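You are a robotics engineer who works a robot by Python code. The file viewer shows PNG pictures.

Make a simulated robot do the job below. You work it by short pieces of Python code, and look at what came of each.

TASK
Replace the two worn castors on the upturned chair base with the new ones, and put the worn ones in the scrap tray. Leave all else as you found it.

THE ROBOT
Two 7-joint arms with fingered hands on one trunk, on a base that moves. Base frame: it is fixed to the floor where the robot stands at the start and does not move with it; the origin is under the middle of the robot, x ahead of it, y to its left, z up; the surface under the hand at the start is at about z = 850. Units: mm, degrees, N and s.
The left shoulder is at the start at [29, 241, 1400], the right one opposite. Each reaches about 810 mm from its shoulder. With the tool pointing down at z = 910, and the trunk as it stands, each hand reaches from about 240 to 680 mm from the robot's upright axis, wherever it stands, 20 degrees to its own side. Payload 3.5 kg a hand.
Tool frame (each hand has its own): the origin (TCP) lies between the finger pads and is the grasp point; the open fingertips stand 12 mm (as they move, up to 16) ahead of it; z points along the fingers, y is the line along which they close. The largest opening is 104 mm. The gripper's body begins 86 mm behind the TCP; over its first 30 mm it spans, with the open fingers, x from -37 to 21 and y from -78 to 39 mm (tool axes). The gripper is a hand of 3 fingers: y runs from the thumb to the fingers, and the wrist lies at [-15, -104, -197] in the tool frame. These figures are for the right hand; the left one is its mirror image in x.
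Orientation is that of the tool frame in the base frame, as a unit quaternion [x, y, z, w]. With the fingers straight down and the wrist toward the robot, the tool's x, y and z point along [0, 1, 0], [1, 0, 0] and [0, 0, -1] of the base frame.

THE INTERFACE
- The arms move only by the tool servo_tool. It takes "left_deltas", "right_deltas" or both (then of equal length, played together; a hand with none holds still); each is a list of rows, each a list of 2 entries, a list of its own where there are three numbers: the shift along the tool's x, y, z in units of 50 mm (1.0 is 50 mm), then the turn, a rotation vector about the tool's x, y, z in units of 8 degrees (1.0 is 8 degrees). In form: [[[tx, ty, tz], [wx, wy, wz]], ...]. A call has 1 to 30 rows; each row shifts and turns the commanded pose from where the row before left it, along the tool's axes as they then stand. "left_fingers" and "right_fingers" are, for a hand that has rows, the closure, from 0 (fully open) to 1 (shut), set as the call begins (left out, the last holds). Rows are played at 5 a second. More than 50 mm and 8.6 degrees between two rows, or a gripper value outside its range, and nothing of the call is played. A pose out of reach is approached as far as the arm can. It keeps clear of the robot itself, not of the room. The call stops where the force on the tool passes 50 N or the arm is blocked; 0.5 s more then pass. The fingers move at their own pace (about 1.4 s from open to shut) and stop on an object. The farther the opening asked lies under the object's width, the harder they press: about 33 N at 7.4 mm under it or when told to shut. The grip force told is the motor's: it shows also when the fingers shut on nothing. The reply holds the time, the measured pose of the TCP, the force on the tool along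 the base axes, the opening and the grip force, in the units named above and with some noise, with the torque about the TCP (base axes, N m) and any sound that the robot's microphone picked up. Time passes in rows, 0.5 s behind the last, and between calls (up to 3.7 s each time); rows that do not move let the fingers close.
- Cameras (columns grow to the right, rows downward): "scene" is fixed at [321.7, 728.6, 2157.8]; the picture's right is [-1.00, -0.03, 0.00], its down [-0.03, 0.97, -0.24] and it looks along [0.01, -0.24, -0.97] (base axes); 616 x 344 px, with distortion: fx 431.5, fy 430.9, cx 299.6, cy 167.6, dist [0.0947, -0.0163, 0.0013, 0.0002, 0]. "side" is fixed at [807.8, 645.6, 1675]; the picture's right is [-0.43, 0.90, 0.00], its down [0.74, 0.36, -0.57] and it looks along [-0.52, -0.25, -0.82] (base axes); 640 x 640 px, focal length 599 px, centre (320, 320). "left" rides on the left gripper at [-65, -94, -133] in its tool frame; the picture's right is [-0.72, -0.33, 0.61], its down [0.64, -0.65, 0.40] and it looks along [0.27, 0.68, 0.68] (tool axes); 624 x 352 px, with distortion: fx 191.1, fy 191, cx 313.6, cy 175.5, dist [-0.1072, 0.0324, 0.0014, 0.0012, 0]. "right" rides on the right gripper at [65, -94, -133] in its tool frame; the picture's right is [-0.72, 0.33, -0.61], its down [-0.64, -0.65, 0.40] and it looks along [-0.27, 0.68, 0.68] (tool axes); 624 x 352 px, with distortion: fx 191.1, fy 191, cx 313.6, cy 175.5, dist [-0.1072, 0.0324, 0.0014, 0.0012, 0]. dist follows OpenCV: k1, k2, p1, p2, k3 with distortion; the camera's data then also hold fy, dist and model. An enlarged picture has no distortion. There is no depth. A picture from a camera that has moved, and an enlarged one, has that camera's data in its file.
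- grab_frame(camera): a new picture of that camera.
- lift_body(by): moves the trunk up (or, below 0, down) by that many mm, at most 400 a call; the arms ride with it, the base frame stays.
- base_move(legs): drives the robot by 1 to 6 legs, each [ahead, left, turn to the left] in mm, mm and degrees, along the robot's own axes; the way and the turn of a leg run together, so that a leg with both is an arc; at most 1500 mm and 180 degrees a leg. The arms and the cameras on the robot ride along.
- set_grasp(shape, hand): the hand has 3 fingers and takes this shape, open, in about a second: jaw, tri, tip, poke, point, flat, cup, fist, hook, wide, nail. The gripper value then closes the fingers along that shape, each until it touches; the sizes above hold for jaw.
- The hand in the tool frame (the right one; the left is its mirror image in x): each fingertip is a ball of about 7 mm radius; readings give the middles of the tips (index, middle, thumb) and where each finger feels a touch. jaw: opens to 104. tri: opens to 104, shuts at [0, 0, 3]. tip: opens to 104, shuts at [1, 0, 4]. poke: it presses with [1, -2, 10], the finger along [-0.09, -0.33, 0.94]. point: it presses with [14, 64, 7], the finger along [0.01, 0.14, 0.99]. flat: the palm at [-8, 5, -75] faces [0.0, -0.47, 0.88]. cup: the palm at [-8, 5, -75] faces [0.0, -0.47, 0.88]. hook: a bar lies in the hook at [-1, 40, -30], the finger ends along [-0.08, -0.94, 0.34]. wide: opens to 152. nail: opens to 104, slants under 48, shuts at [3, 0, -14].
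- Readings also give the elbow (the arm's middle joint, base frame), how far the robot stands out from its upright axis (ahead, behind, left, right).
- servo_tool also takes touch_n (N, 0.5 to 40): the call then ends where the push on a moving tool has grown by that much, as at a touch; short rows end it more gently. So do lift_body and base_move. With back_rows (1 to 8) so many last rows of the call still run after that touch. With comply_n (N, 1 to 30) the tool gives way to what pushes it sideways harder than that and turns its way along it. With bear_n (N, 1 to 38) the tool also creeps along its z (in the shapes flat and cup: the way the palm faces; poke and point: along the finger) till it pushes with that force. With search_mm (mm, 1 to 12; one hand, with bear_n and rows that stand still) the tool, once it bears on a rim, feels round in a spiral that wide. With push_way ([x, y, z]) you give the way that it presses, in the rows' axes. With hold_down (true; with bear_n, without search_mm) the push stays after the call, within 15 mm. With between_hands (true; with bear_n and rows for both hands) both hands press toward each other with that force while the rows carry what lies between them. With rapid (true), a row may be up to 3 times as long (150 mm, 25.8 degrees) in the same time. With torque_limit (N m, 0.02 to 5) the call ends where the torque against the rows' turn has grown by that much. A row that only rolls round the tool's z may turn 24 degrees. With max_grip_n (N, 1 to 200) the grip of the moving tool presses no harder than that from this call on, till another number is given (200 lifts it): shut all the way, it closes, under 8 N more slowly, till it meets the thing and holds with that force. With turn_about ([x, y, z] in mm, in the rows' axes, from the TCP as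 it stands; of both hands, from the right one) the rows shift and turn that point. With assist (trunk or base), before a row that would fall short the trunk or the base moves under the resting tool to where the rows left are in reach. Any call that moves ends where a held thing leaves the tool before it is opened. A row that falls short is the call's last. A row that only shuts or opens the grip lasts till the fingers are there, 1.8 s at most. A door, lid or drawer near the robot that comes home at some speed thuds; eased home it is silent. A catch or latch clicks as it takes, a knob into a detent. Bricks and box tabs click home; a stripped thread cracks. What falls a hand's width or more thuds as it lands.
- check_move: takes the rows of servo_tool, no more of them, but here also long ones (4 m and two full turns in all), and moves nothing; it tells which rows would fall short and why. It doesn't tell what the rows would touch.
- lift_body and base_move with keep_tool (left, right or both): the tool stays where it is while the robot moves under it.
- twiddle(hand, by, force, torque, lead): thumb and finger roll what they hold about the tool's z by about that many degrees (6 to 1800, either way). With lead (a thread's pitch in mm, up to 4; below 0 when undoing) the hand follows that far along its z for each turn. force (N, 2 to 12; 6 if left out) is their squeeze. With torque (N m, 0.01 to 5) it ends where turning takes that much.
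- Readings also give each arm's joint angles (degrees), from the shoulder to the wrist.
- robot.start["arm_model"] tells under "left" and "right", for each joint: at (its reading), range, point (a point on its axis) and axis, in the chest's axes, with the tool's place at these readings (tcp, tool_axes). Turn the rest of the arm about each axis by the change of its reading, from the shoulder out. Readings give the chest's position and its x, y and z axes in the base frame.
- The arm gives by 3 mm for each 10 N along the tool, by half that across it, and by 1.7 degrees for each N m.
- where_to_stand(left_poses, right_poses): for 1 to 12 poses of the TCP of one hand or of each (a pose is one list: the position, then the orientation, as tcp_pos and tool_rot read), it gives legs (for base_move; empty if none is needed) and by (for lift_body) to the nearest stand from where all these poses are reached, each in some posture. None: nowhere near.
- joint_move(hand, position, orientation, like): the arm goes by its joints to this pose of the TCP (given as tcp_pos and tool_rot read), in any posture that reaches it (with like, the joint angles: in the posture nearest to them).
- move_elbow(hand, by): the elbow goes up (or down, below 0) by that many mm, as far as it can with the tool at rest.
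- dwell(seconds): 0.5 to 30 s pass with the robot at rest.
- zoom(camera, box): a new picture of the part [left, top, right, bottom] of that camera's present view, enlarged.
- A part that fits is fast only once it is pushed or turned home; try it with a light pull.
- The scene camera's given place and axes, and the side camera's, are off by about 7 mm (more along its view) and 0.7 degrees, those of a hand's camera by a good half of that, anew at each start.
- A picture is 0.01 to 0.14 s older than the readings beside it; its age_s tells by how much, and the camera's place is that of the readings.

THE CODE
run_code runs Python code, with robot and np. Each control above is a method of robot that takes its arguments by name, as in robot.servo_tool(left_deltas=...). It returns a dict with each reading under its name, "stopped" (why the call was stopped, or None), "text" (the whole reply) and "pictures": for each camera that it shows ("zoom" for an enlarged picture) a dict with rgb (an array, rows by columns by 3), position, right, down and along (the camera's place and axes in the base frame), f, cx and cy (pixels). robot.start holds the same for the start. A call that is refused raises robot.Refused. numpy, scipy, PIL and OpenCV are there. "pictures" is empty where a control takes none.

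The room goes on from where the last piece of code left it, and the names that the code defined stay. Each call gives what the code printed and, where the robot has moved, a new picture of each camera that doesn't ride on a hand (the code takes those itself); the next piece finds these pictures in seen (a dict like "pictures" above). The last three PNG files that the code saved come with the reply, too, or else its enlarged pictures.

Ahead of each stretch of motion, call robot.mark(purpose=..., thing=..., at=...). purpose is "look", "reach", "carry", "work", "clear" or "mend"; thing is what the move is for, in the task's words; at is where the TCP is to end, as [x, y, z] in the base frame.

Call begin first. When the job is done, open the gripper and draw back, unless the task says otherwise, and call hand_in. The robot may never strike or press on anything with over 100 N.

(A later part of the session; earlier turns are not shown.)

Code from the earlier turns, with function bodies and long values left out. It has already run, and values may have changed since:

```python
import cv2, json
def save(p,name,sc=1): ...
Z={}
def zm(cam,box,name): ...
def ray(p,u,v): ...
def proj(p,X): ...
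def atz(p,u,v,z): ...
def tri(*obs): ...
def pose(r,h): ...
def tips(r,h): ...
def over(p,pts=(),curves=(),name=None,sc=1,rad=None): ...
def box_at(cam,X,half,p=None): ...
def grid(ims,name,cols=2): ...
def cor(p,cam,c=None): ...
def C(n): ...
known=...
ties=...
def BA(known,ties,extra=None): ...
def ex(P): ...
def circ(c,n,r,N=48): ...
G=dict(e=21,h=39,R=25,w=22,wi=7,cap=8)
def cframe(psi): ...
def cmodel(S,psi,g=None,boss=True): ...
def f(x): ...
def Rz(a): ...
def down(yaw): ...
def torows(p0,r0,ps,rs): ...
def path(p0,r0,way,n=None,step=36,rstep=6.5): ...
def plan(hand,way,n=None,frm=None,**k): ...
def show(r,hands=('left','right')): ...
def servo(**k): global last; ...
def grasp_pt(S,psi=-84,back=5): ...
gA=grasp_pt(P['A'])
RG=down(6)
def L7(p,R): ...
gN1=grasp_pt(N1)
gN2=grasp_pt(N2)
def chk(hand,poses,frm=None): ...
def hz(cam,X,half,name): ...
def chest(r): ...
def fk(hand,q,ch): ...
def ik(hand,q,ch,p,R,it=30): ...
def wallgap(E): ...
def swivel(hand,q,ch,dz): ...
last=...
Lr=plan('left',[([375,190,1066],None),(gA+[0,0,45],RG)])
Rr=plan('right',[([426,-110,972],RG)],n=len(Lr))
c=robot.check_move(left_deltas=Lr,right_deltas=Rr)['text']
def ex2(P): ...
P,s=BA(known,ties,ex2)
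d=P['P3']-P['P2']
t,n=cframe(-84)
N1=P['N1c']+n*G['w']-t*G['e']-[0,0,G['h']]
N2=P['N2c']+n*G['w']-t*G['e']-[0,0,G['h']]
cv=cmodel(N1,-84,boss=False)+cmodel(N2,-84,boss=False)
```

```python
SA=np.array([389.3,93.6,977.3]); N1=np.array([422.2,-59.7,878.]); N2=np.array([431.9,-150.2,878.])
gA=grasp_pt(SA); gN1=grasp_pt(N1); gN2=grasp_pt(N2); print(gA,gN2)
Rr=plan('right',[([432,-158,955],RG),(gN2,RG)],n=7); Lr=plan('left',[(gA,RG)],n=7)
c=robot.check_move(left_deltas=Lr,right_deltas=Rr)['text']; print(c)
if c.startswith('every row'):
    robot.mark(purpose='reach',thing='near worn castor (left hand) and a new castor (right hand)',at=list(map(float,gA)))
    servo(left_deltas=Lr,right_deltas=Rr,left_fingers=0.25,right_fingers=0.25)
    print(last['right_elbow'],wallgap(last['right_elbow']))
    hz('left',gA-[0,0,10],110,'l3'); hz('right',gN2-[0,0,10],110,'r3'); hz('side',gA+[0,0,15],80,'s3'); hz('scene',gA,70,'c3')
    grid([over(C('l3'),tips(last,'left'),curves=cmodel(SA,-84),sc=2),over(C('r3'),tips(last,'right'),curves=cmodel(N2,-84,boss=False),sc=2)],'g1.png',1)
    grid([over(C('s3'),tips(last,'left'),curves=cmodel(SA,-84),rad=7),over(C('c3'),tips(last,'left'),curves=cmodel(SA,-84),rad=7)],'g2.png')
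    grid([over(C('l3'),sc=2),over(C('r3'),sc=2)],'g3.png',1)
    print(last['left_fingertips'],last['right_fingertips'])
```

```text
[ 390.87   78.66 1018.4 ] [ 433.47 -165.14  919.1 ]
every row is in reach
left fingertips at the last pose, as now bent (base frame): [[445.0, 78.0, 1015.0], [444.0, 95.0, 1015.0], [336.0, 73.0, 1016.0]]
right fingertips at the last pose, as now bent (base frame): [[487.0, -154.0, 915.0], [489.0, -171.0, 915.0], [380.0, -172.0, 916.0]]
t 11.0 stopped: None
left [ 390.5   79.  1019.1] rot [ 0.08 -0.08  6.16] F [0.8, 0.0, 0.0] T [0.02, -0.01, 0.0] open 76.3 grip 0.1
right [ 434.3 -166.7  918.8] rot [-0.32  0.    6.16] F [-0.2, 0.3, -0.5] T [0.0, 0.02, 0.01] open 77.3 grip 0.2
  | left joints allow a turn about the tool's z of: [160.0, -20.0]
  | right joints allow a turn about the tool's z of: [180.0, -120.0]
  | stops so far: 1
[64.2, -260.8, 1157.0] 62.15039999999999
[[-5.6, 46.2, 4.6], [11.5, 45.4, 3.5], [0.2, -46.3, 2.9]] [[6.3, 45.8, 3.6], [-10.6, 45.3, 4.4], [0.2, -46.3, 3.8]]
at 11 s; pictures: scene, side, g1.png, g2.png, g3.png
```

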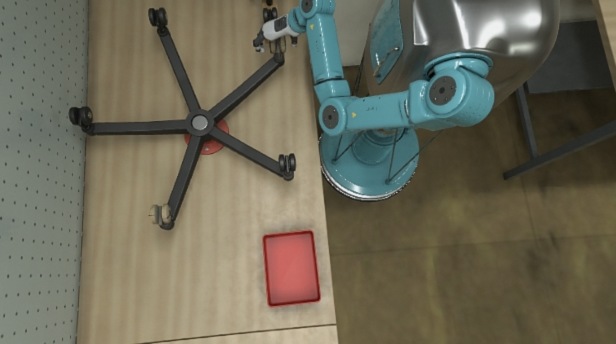

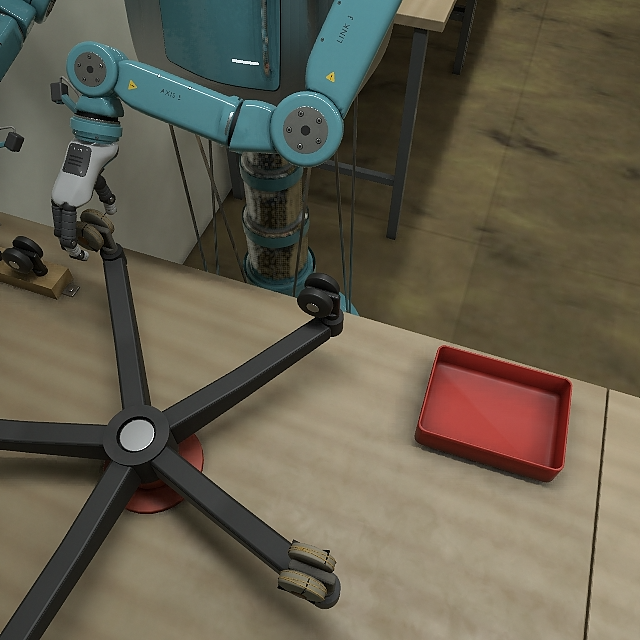

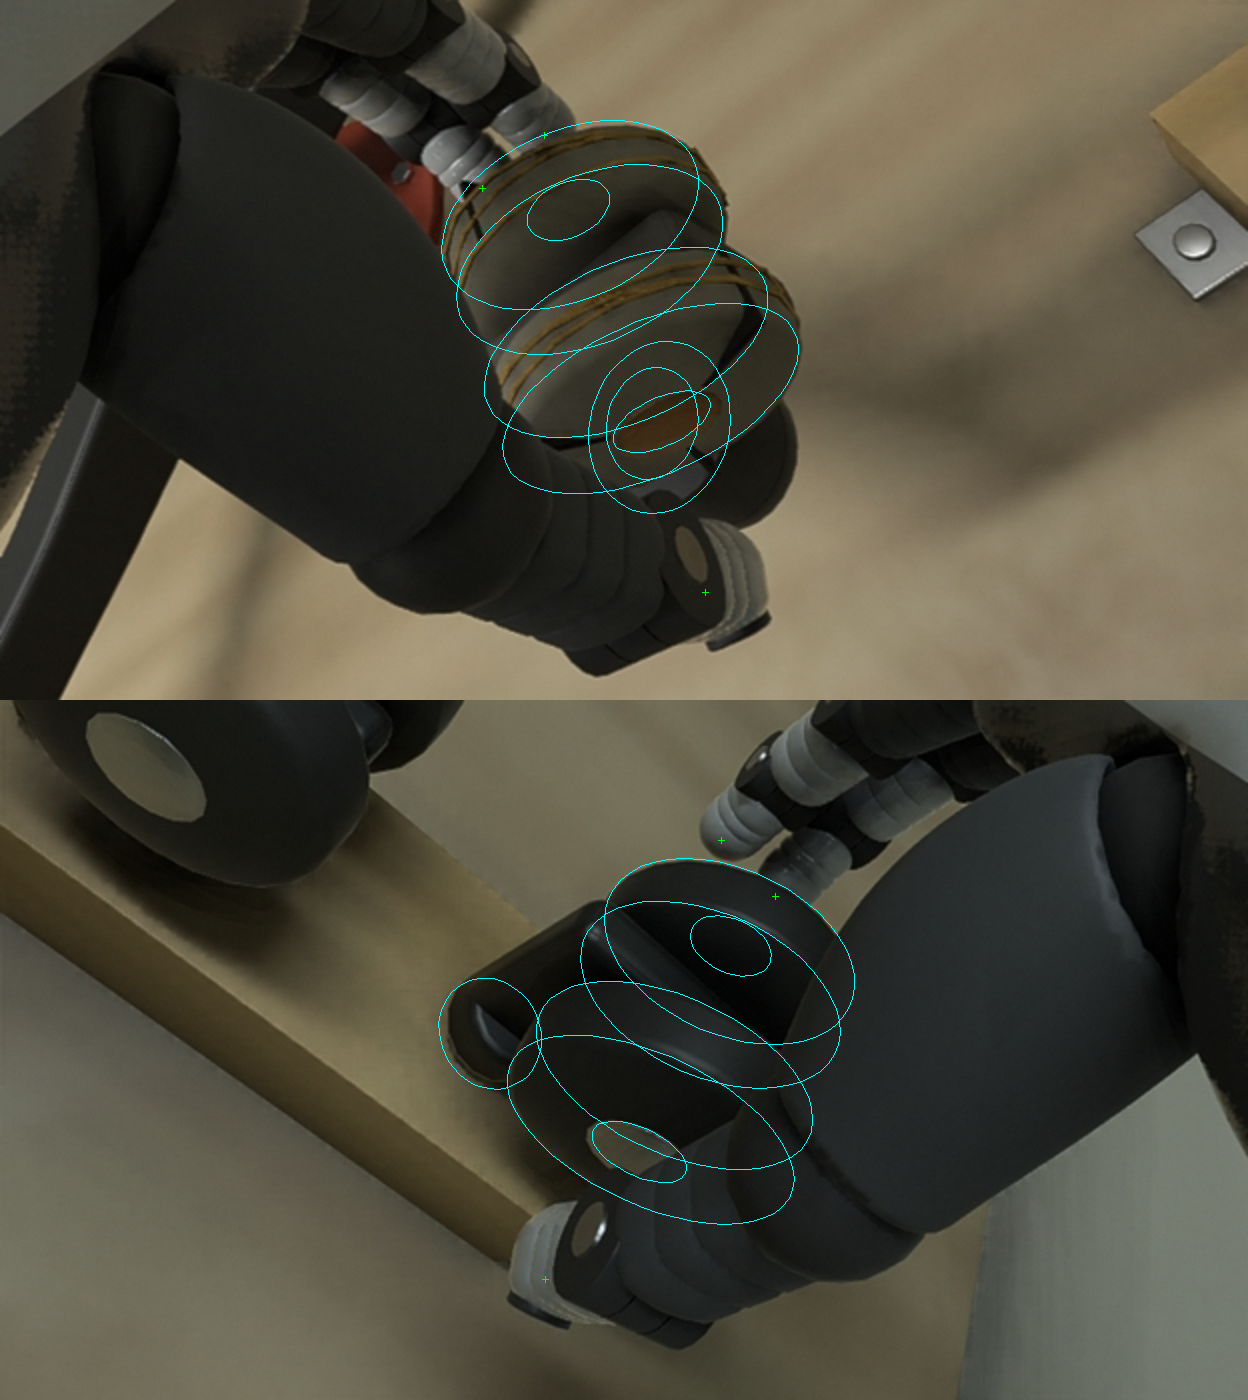

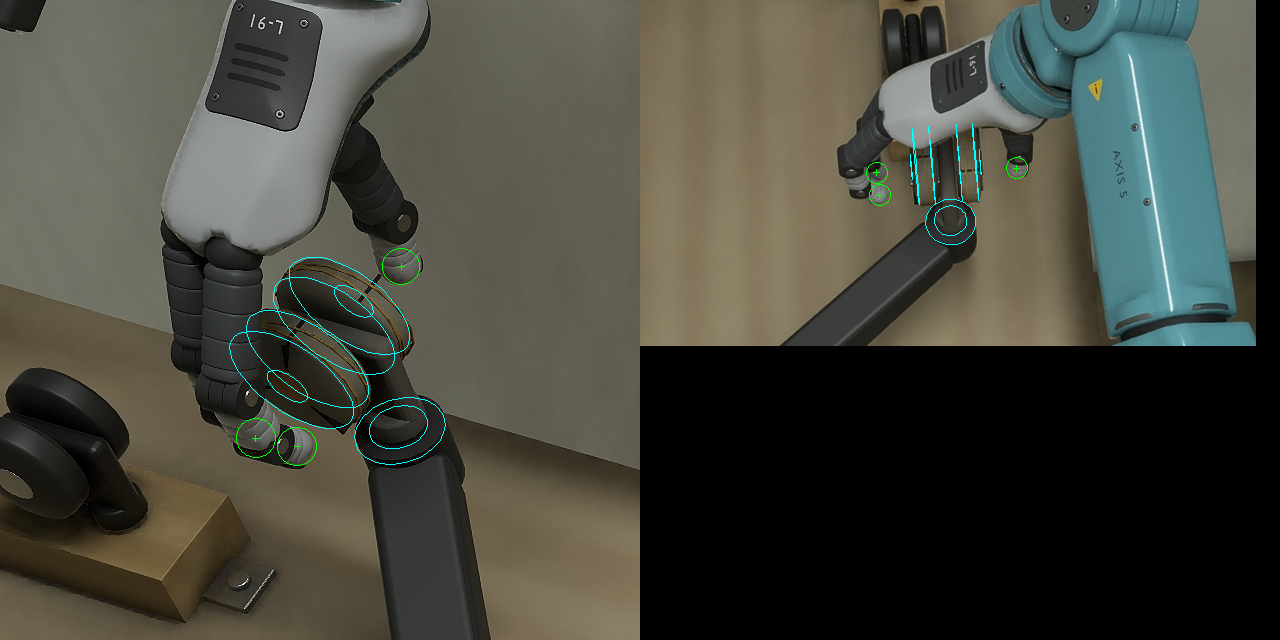

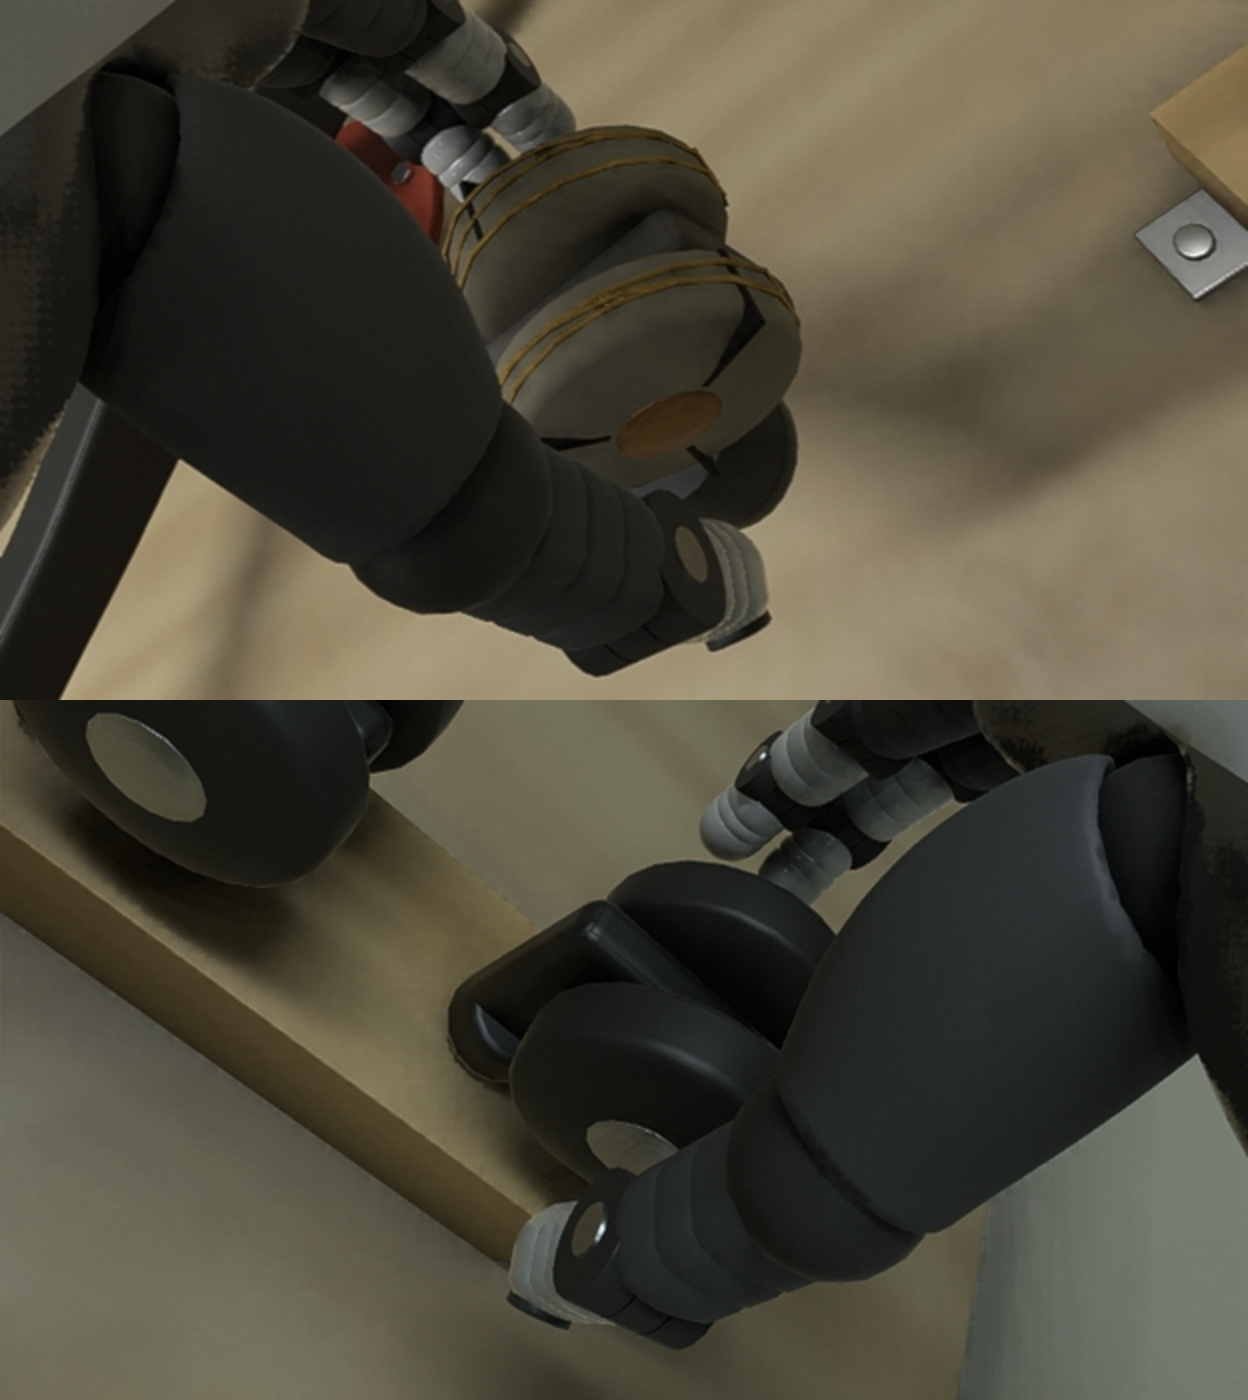

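```python
Z0=[[0,0,0],[0,0,0]]
robot.mark(purpose='reach',thing='near worn castor',at=list(map(float,gA)))
servo(left_deltas=[Z0],left_fingers=1.0)
print(last['left_fingertips'])
robot.mark(purpose='work',thing='near worn castor',at=list(map(float,gA+[0,0,40])))
servo(left_deltas=[[[0,0,-2/50],[0,0,0]]]*5)
print(last['left_fingertips'])
hz('left',gA-[0,0,10],110,'l4'); hz('side',gA+[0,0,15],80,'s4'); hz('side',P['hub'],80,'s4h')
grid([over(C('s4'),tips(last,'left'),curves=cmodel(SA,-84),rad=7),over(C('s4h'),[P['hub']]),over(C('l4'),curves=cmodel(SA,-84))],'g2.png')
```

```text
t 13.3 stopped: None
left [ 390.8   79.1 1019.3] rot [-0.08 -0.24  6.16] F [0.9, 0.3, 0.9] T [0.01, 0.01, 0.06] open 34.4 grip 32.9
right [ 434.2 -166.6  918.7] rot [-0.32  0.    6.16] F [-1.0, 0.1, -0.4] T [-0.04, 0.0, -0.05] open 77.3 grip 0.1
  | left_mean force: [0.06, 0.2, -0.15]
  | left_touch: [[-7.0, 21.0, 3.9], [11.5, 21.3, 3.7], [-0.5, -22.5, 3.0]]
  | right_mean force: [-0.05, -0.02, -0.13]
  | left joints allow a turn about the tool's z of: [160.0, -20.0]
  | stops so far: 1
[[-7.3, 25.1, 4.0], [11.3, 25.7, 4.2], [-0.7, -27.7, 2.8]]
t 14.7 stopped: None
left [ 391.4   78.6 1027.6] rot [-0.08 -0.24  6.08] F [0.5, 0.3, -2.5] T [0.03, -0.04, 0.0] open 33.4 grip 32.8
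right [ 434.5 -166.5  918.3] rot [-0.32  0.    6.16] F [0.1, 1.2, -0.2] T [-0.02, 0.04, -0.03] open 77.3 grip 0.0
  | left_touch: [[-6.9, 20.4, 4.1], [11.0, 21.8, 3.8], [-0.8, -23.3, 3.1]]
  | left joints allow a turn about the tool's z of: [170.0, -60.0]
  | stops so far: 1
[[-7.4, 25.7, 3.7], [11.3, 25.7, 4.2], [0.1, -28.5, 3.0]]
at 15 s; pictures: scene, side, s4.png, s4h.png, g2.png
```

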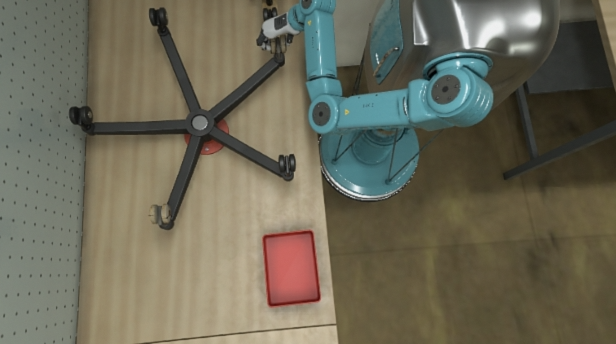

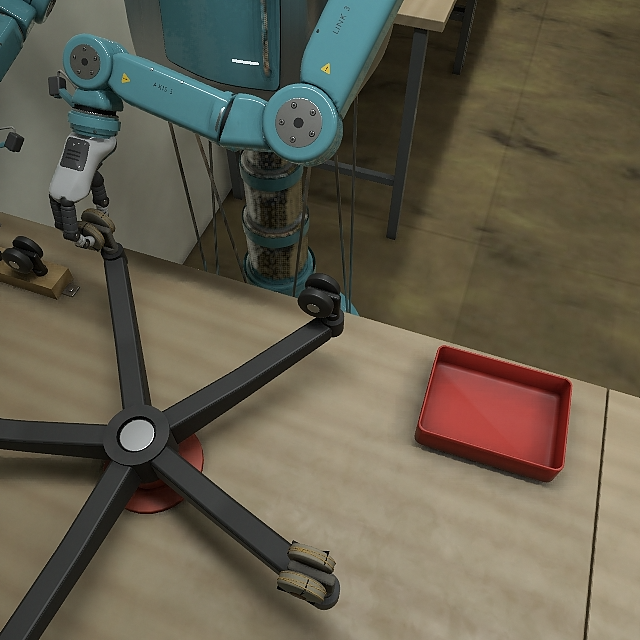

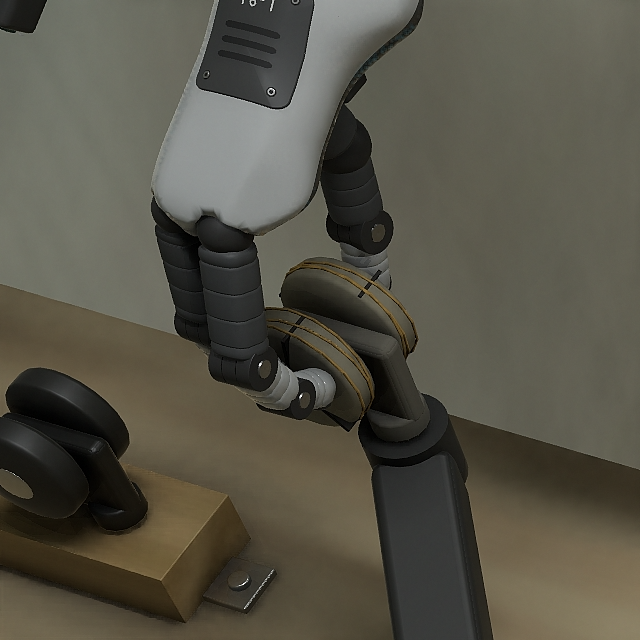

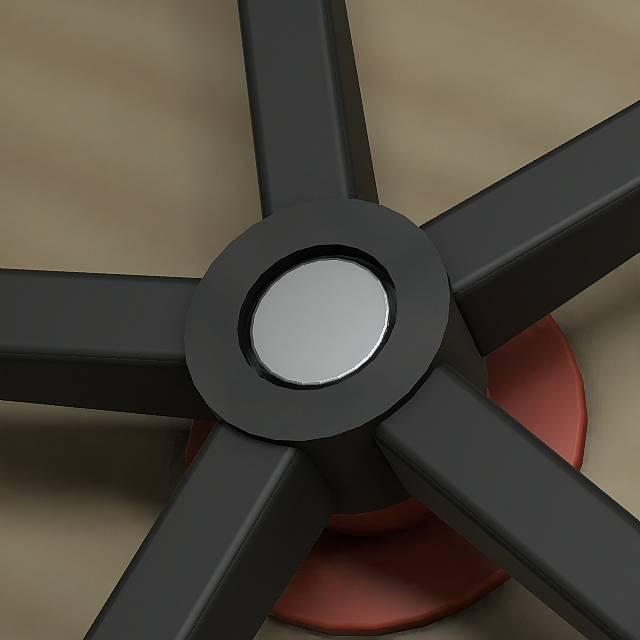

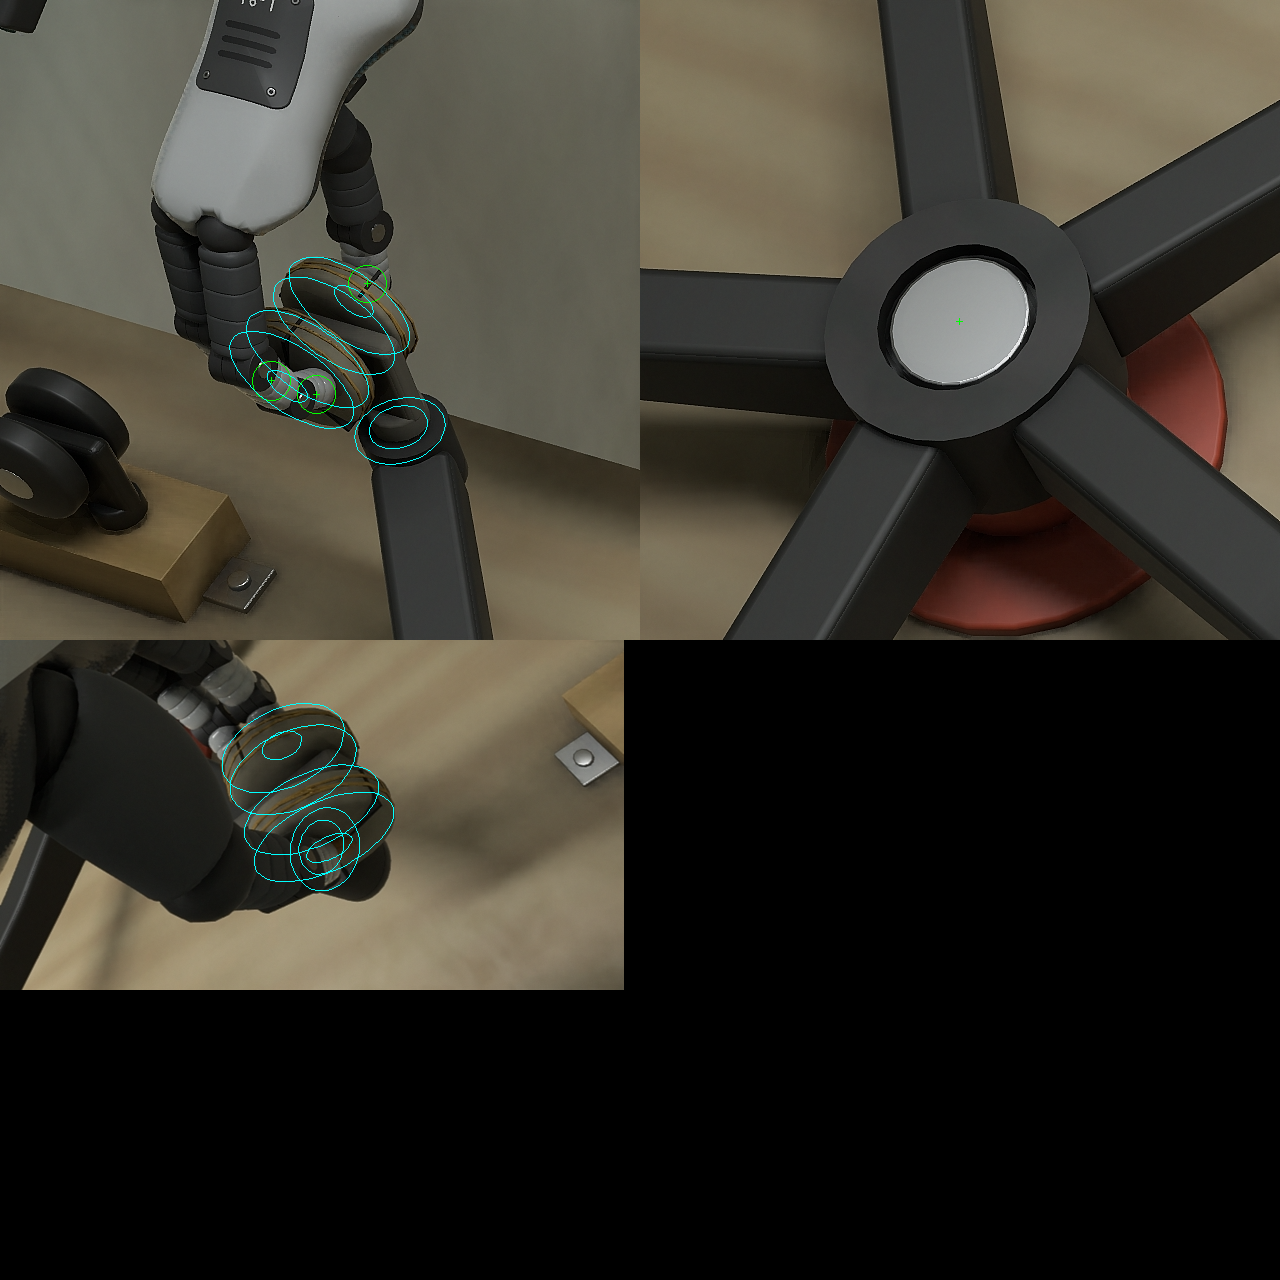

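```python
zm('side',[255,520,365,630],'sB2'); zm('side',[270,255,370,355],'sC2'); zm('side',[40,190,146,296],'sA2'); zm('scene',[115,185,215,241],'cB2'); zm('scene',[240,135,340,191],'cC2'); zm('scene',[230,20,330,76],'cA2'); zm('scene',[110,0,210,56],'cE2'); zm('scene',[40,92,140,148],'cD2'); zm('scene',[160,100,240,145],'cH2'); zm('side',[80,380,220,520],'sH2')
def shift(a,b,u,v,h=40,m=30):
    A=cv2.cvtColor(np.asarray(Z[a]['rgb'],np.uint8),cv2.COLOR_RGB2GRAY); B=cv2.cvtColor(np.asarray(Z[b]['rgb'],np.uint8),cv2.COLOR_RGB2GRAY)
    A=np.pad(A,100,mode='edge'); B=np.pad(B,100,mode='edge'); u=int(u)+100; v=int(v)+100
    r=cv2.matchTemplate(B[v-h-m:v+h+m,u-h-m:u+h+m],A[v-h:v+h,u-h:u+h],cv2.TM_CCOEFF_NORMED); _,mx,_,(x,y)=cv2.minMaxLoc(r)
    def sub(a,b,c): return 0.5*(a-c)/(a-2*b+c+1e-12)
    dx=sub(*r[y,x-1:x+2]) if 0<x<2*m else 0; dy=sub(*r[y-1:y+2,x]) if 0<y<2*m else 0
    return np.array([x-m+dx,y-m+dy]),mx
def moved(sa,sb,suv,ca,cb,cuv,h=(60,40)):
    d1,m1=shift(sa,sb,*suv,h=h[0]); d2,m2=shift(ca,cb,*cuv,h=h[1])
    X0=tri((C(sa),*suv),(C(ca),*cuv))[0]; X1=tri((C(sb),*(suv+d1)),(C(cb),*(cuv+d2)))[0]
    return X1-X0,d1,d2,round(m1,2),round(m2,2)
print('A',moved('sA','sA2',(429,385),'cA','cA2',(300,240)))
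print('B',moved('sB','sB2',(430,440),'cB','cB2',(309,245)))
print('C',moved('sC','sC2',(400,430),'cC','cC2',(296,250)))
print('H',moved('sH','sH2',(260,253),'cH','cH2',(304,175),h=(90,70)))
print('D',shift('cD','cD2',300,230),'E',shift('cE','cE2',315,190))
grid([over(C('sA')),over(C('sA2')),over(C('cA')),over(C('cA2'))],'g1.png')
print(last['text'])
```

```text
A (array([-0.99,  0.9 ,  0.2 ]), array([ 4.95, -2.05], dtype=float32), array([1.97, 1.56], dtype=float32), 0.99, 0.98)
B (array([ 1.12, -0.18, -0.49]), array([-3.82,  5.69], dtype=float32), array([-2.19, -0.14], dtype=float32), 0.98, 0.99)
C (array([0.45, 1.1 , 0.08]), array([3.51, 2.98], dtype=float32), array([-1.04,  2.32], dtype=float32), 0.99, 0.99)
H (array([-0.02, -0.  , -0.01]), array([ 0.02, -0.04], dtype=float32), array([0.05, 0.02], dtype=float32), 1.0, 1.0)
D (array([ 0.55, -2.16], dtype=float32), 0.9831259846687317) E (array([ 2.55, -0.77], dtype=float32), 0.9905490279197693)
time_s: 14.7
left_tcp_pos: [391.4, 78.6, 1027.6]
left_tool_rot: [0.669, 0.744, 0.001, 0.002]
left_wrist_force: [0.5, 0.3, -2.5]
left_ft_torque: [0.03, -0.04, 0.0]
left_opening: 33.4
left_finger_force: 32.8
left_shape: jaw
left_fingertips: [[-7.4, 25.7, 3.7], [11.3, 25.7, 4.2], [0.1, -28.5, 3.0]]
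left_touch: [[-6.9, 20.4, 4.1], [11.0, 21.8, 3.8], [-0.8, -23.3, 3.1]]
left_joint angles: [46.2, -2.5, -79.0, 92.7, 6.5, -100.2, 84.6]
left_elbow: [246.2, 354.3, 1190.6]
right_tcp_pos: [434.5, -166.5, 918.3]
right_tool_rot: [0.668, 0.744, -0.002, 0.002]
right_wrist_force: [0.1, 1.2, -0.2]
right_ft_torque: [-0.02, 0.04, -0.03]
right_opening: 77.3
right_finger_force: 0.0
right_shape: jaw
right_fingertips: [[6.3, 45.8, 3.6], [-10.6, 45.3, 4.4], [0.2, -46.3, 3.8]]
right_joint angles: [3.2, 37.8, -17.6, 96.7, 26.9, -50.4, 15.5]
right_elbow: [64.2, -260.8, 1157.0]
left joints allow a turn about the tool's z of: [170.0, -60.0]
trunk travel left (down, up): [-494.0, 260.0]
robot x, y, heading: [2.3, 158.9, 0.1]
stands out: [508.0, 240.0, 295.0, 492.0]
chest position: [8.5, 158.5, 1399.7]
chest axes: [[0.9997, -0.0001, -0.0246], [0.0001, 1.0, 0.0], [0.0246, 0.0, 0.9997]]
stops so far: 1
at 15 s; pictures: cH2.png, sH2.png, g1.png
```

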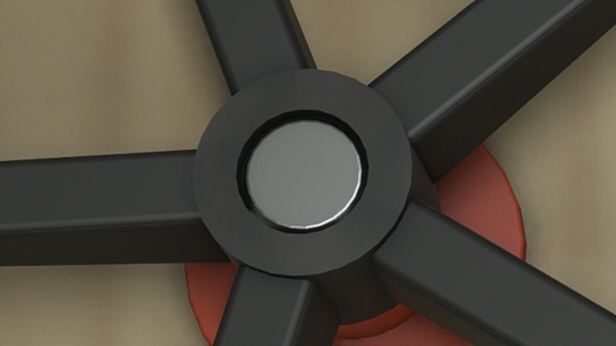

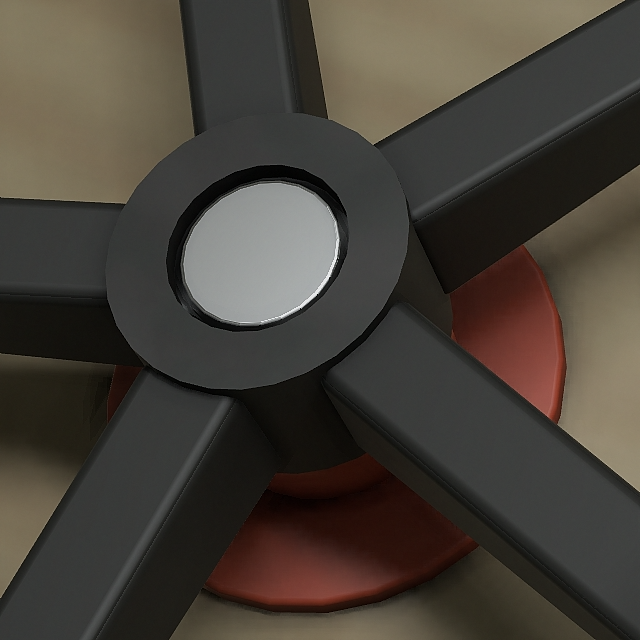

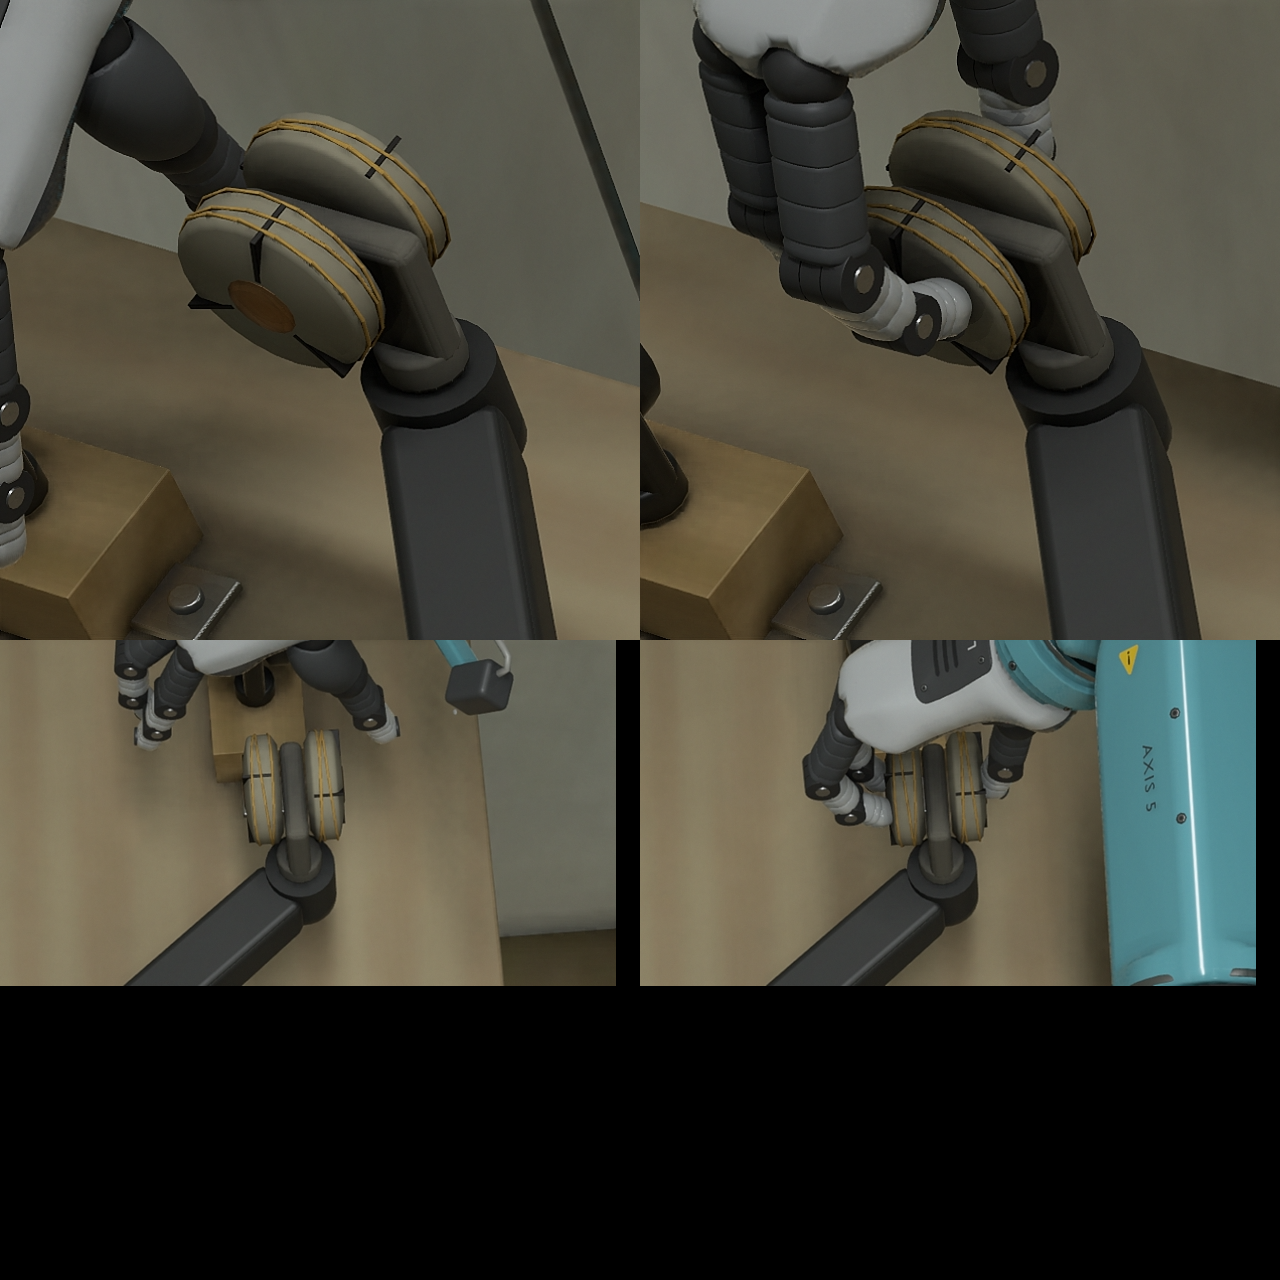

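```python
last=robot.dwell(seconds=0.5); show(last,('left',)); print(last['left_fingertips'])
zm('side',[55,195,125,265],'s5'); zm('scene',[245,22,305,56],'c5'); hz('left',gA,60,'l5')
```

```text
t 15.2 stopped: None
left [ 391.3   78.6 1027.7] rot [-0.08 -0.24  6.08] F [-0.4, -0.4, -3.6] T [-0.02, -0.04, 0.01] open 32.6 grip 32.6
  | left_mean force: [0.07, 0.09, -2.77]
  | left_touch: [[-7.8, 21.2, 3.6], [11.1, 21.0, 4.3], [0.2, -22.7, 3.7]]
  | right_mean force: [0.09, 0.01, 0.1]
  | stops so far: 1
[[-7.4, 25.7, 3.7], [11.3, 25.7, 4.2], [0.1, -28.5, 3.0]]
at 15 s; pictures: scene, side, s5.png, c5.png, l5.png
```

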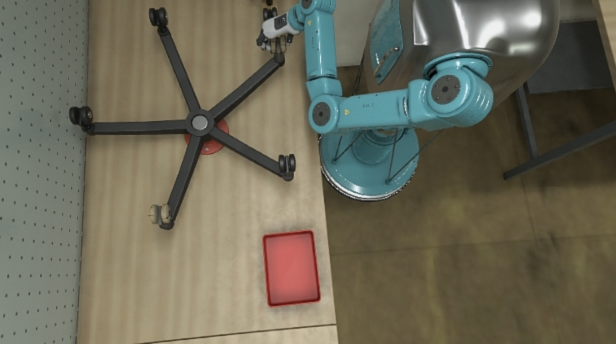

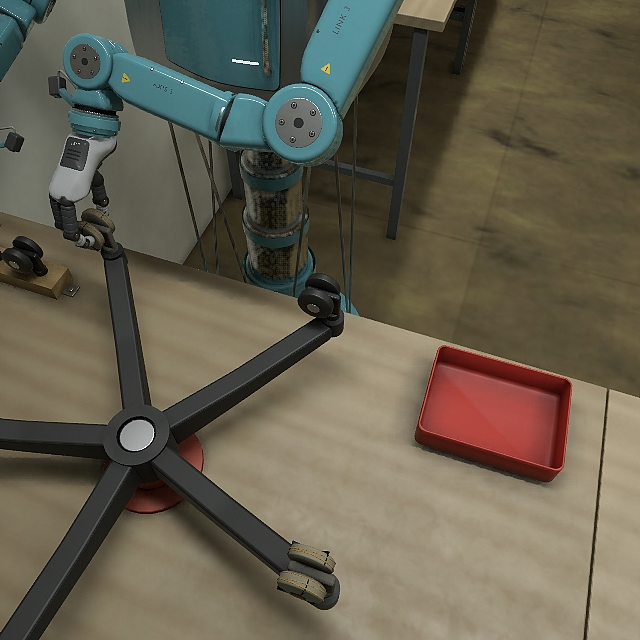

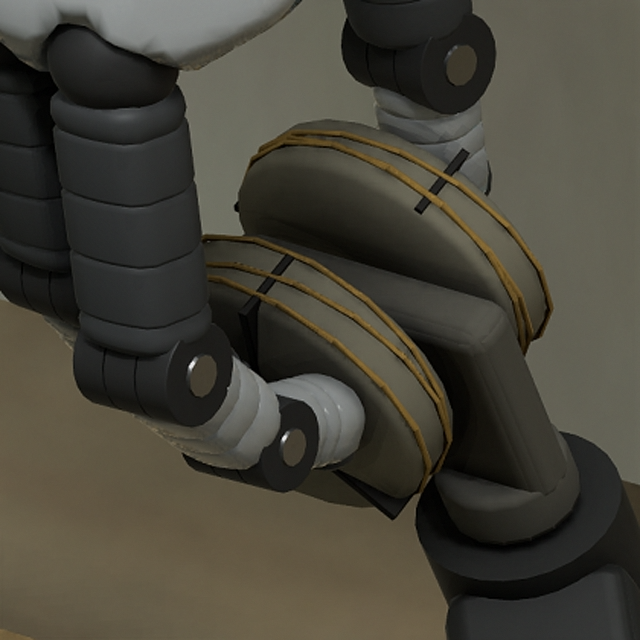

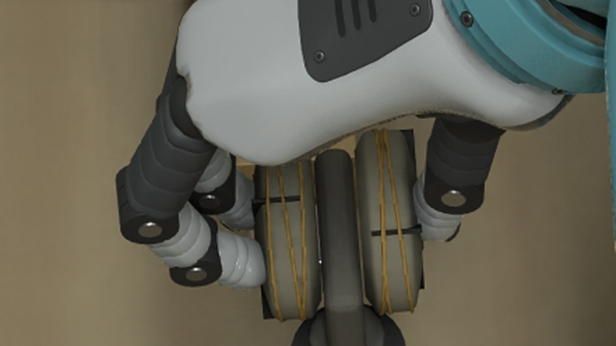

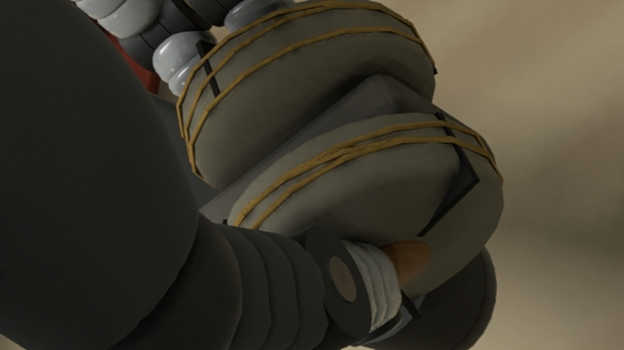

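```python
robot.mark(purpose='work',thing='near worn castor',at=list(map(float,gA+[0,0,40])))
servo(left_deltas=[[[0,0,-2/50],[0,0,0]]]*2+[Z0]*2,touch_n=6)
print(last['left_fingertips'])
zm('side',[55,195,125,265],'s6'); hz('left',gA,60,'l6')
grid([over(C('s5')),over(C('s6')),over(C('l5')),over(C('l6'))],'g1.png')
```

```text
t 16.2 stopped: None
left [ 390.5   79.  1032. ] rot [-0.08  0.08  5.68] F [1.7, -1.2, -4.2] T [-0.03, 0.05, -0.16] open 32.6 grip 33.0
right [ 434.5 -166.5  918.4] rot [-0.32  0.    6.16] F [-0.4, 0.5, 0.3] T [-0.02, 0.02, -0.02] open 77.3 grip 0.0
  | left_mean force: [0.2, -0.84, -4.38]
  | left_touch: [[-4.4, 20.5, 4.6], [11.0, 19.9, 3.4], [0.5, -22.7, 3.5]]
  | right_mean force: [-0.04, 0.05, 0.06]
  | left joints allow a turn about the tool's z of: [170.0, -30.0]
  | stops so far: 1
[[-4.1, 24.8, 4.3], [11.3, 25.7, 4.2], [1.7, -28.5, 3.1]]
at 16 s; pictures: scene, side, s6.png, l6.png, g1.png
```

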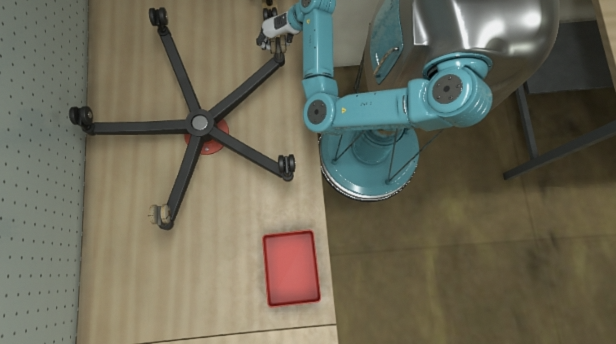

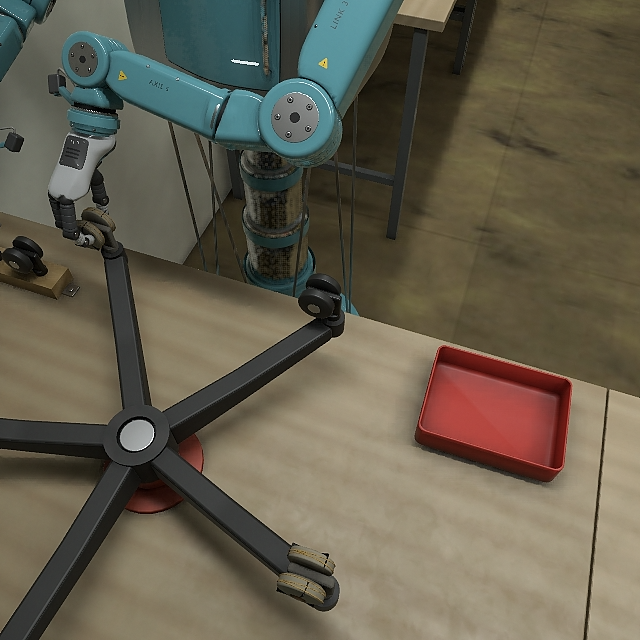

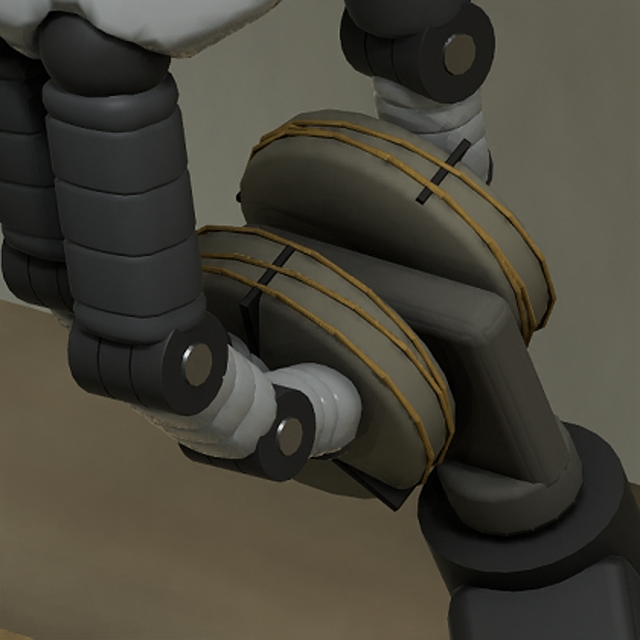

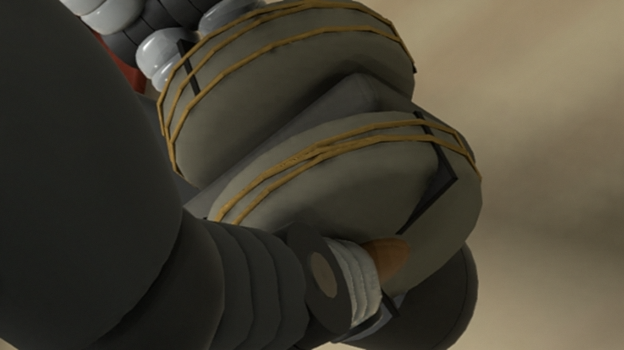

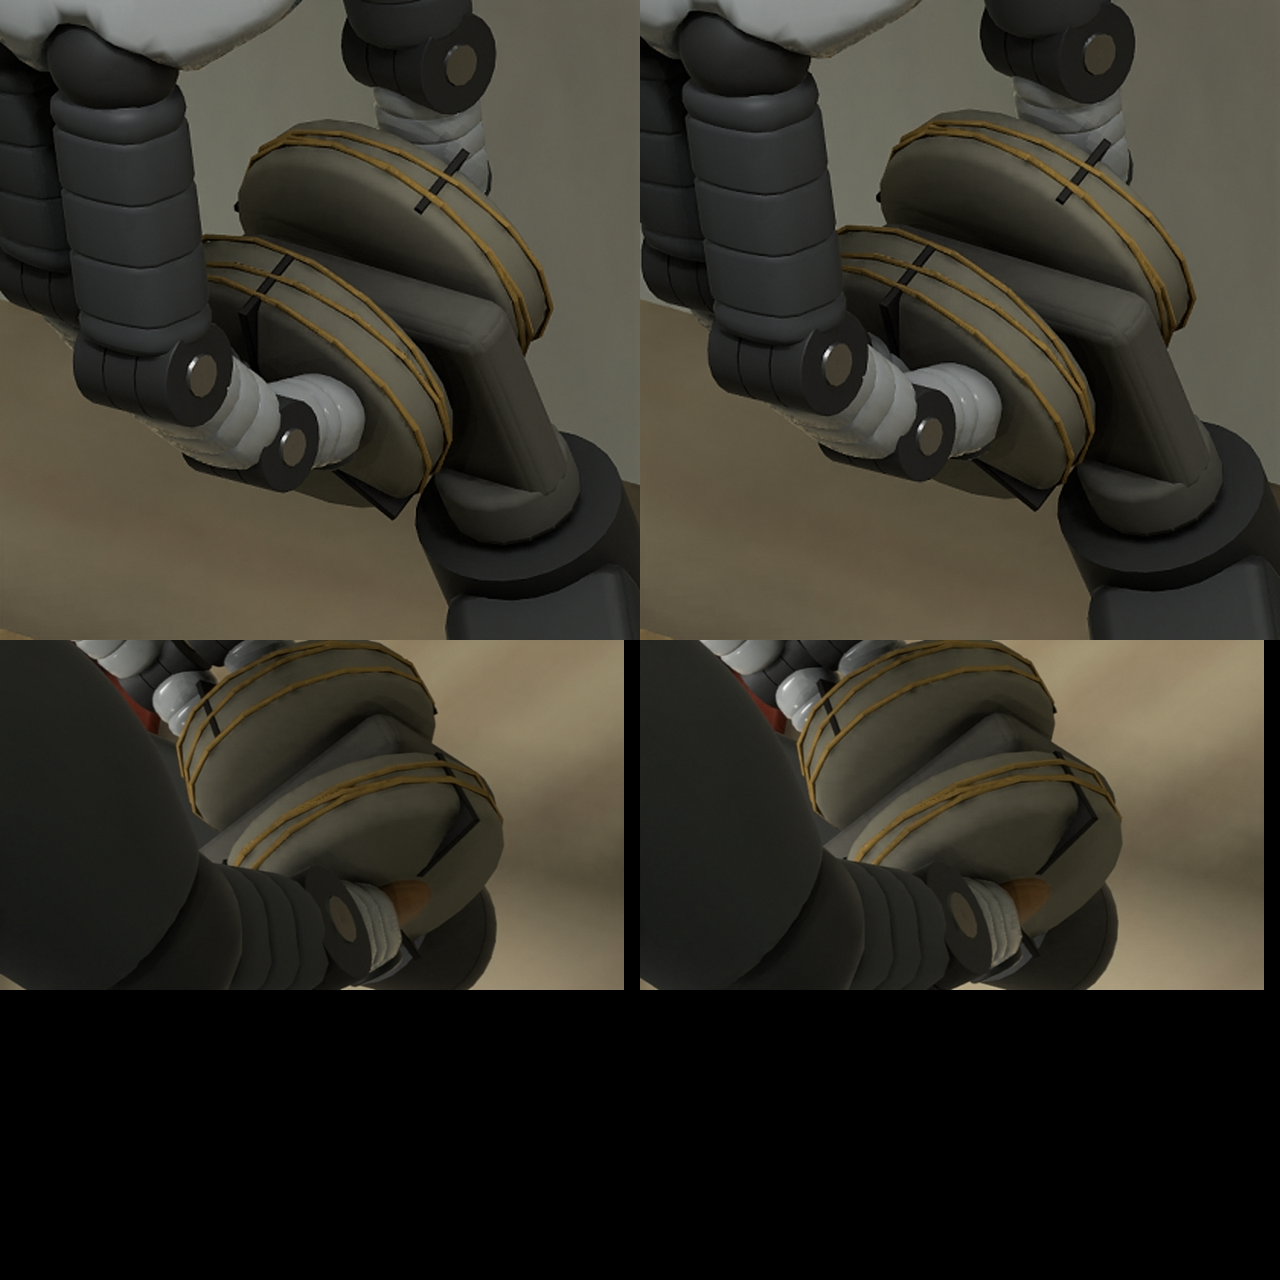

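```python
def basecheck(sfx):
    zm('side',[255,520,365,630],'sB'+sfx); zm('side',[270,255,370,355],'sC'+sfx); zm('side',[40,190,146,296],'sA'+sfx); zm('scene',[115,185,215,241],'cB'+sfx); zm('scene',[240,135,340,191],'cC'+sfx); zm('scene',[230,20,330,76],'cA'+sfx); zm('scene',[110,0,210,56],'cE'+sfx); zm('scene',[40,92,140,148],'cD'+sfx); zm('scene',[160,100,240,145],'cH'+sfx); zm('side',[80,380,220,520],'sH'+sfx)
    print('A',moved('sA','sA'+sfx,(429,385),'cA','cA'+sfx,(300,240)))
    print('B',moved('sB','sB'+sfx,(430,440),'cB','cB'+sfx,(309,245)))
    print('C',moved('sC','sC'+sfx,(400,430),'cC','cC'+sfx,(296,250)))
    print('H',moved('sH','sH'+sfx,(260,253),'cH','cH'+sfx,(304,175),h=(90,70)))
    print('D',shift('cD','cD'+sfx,300,230),'E',shift('cE','cE'+sfx,315,190))
basecheck('3')
for nm in('sA','cA'):
    X=P['A']; print(nm,[proj(C(nm),X+d)[0]-proj(C(nm),X)[0] for d in np.eye(3)])
print('finger',shift('sA2','sA3',222,280,h=25),'wheel',shift('sA2','sA3',380,160,h=30))
grid([over(C('sA')),over(C('sA2')),over(C('sA3'))],'g1.png',3)
```

```text
A (array([-1.2 ,  2.14,  3.14]), array([ 6.1 , -8.73], dtype=float32), array([2.08, 1.01], dtype=float32), 0.97, 0.99)
B (array([ 3.13,  0.17, -2.5 ]), array([-7.23, 18.89], dtype=float32), array([-5.45,  1.27], dtype=float32), 0.92, 0.96)
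C (array([1.47, 2.46, 1.2 ]), array([7.33, 5.71], dtype=float32), array([-3.38,  4.57], dtype=float32), 0.98, 0.97)
H (array([0.02, 0.04, 0.04]), array([0.04, 0.06], dtype=float32), array([-0.08,  0.08], dtype=float32), 1.0, 1.0)
D (array([ 1.3 , -1.75], dtype=float32), 0.9803351163864136) E (array([ 2.74, -1.57], dtype=float32), 0.9887118339538574)
sA [array([-2.4 ,  2.68]), array([3.21, 1.27]), array([-1.13, -2.62])]
cA [array([-2.06, -0.03]), array([-0.06,  1.87]), array([-0.09, -1.  ])]
finger (array([-3.77, -8.17], dtype=float32), 0.9615381360054016) wheel (array([ 0.53, -7.08], dtype=float32), 0.940494179725647)
at 16 s; pictures: cH3.png, sH3.png, g1.png
```

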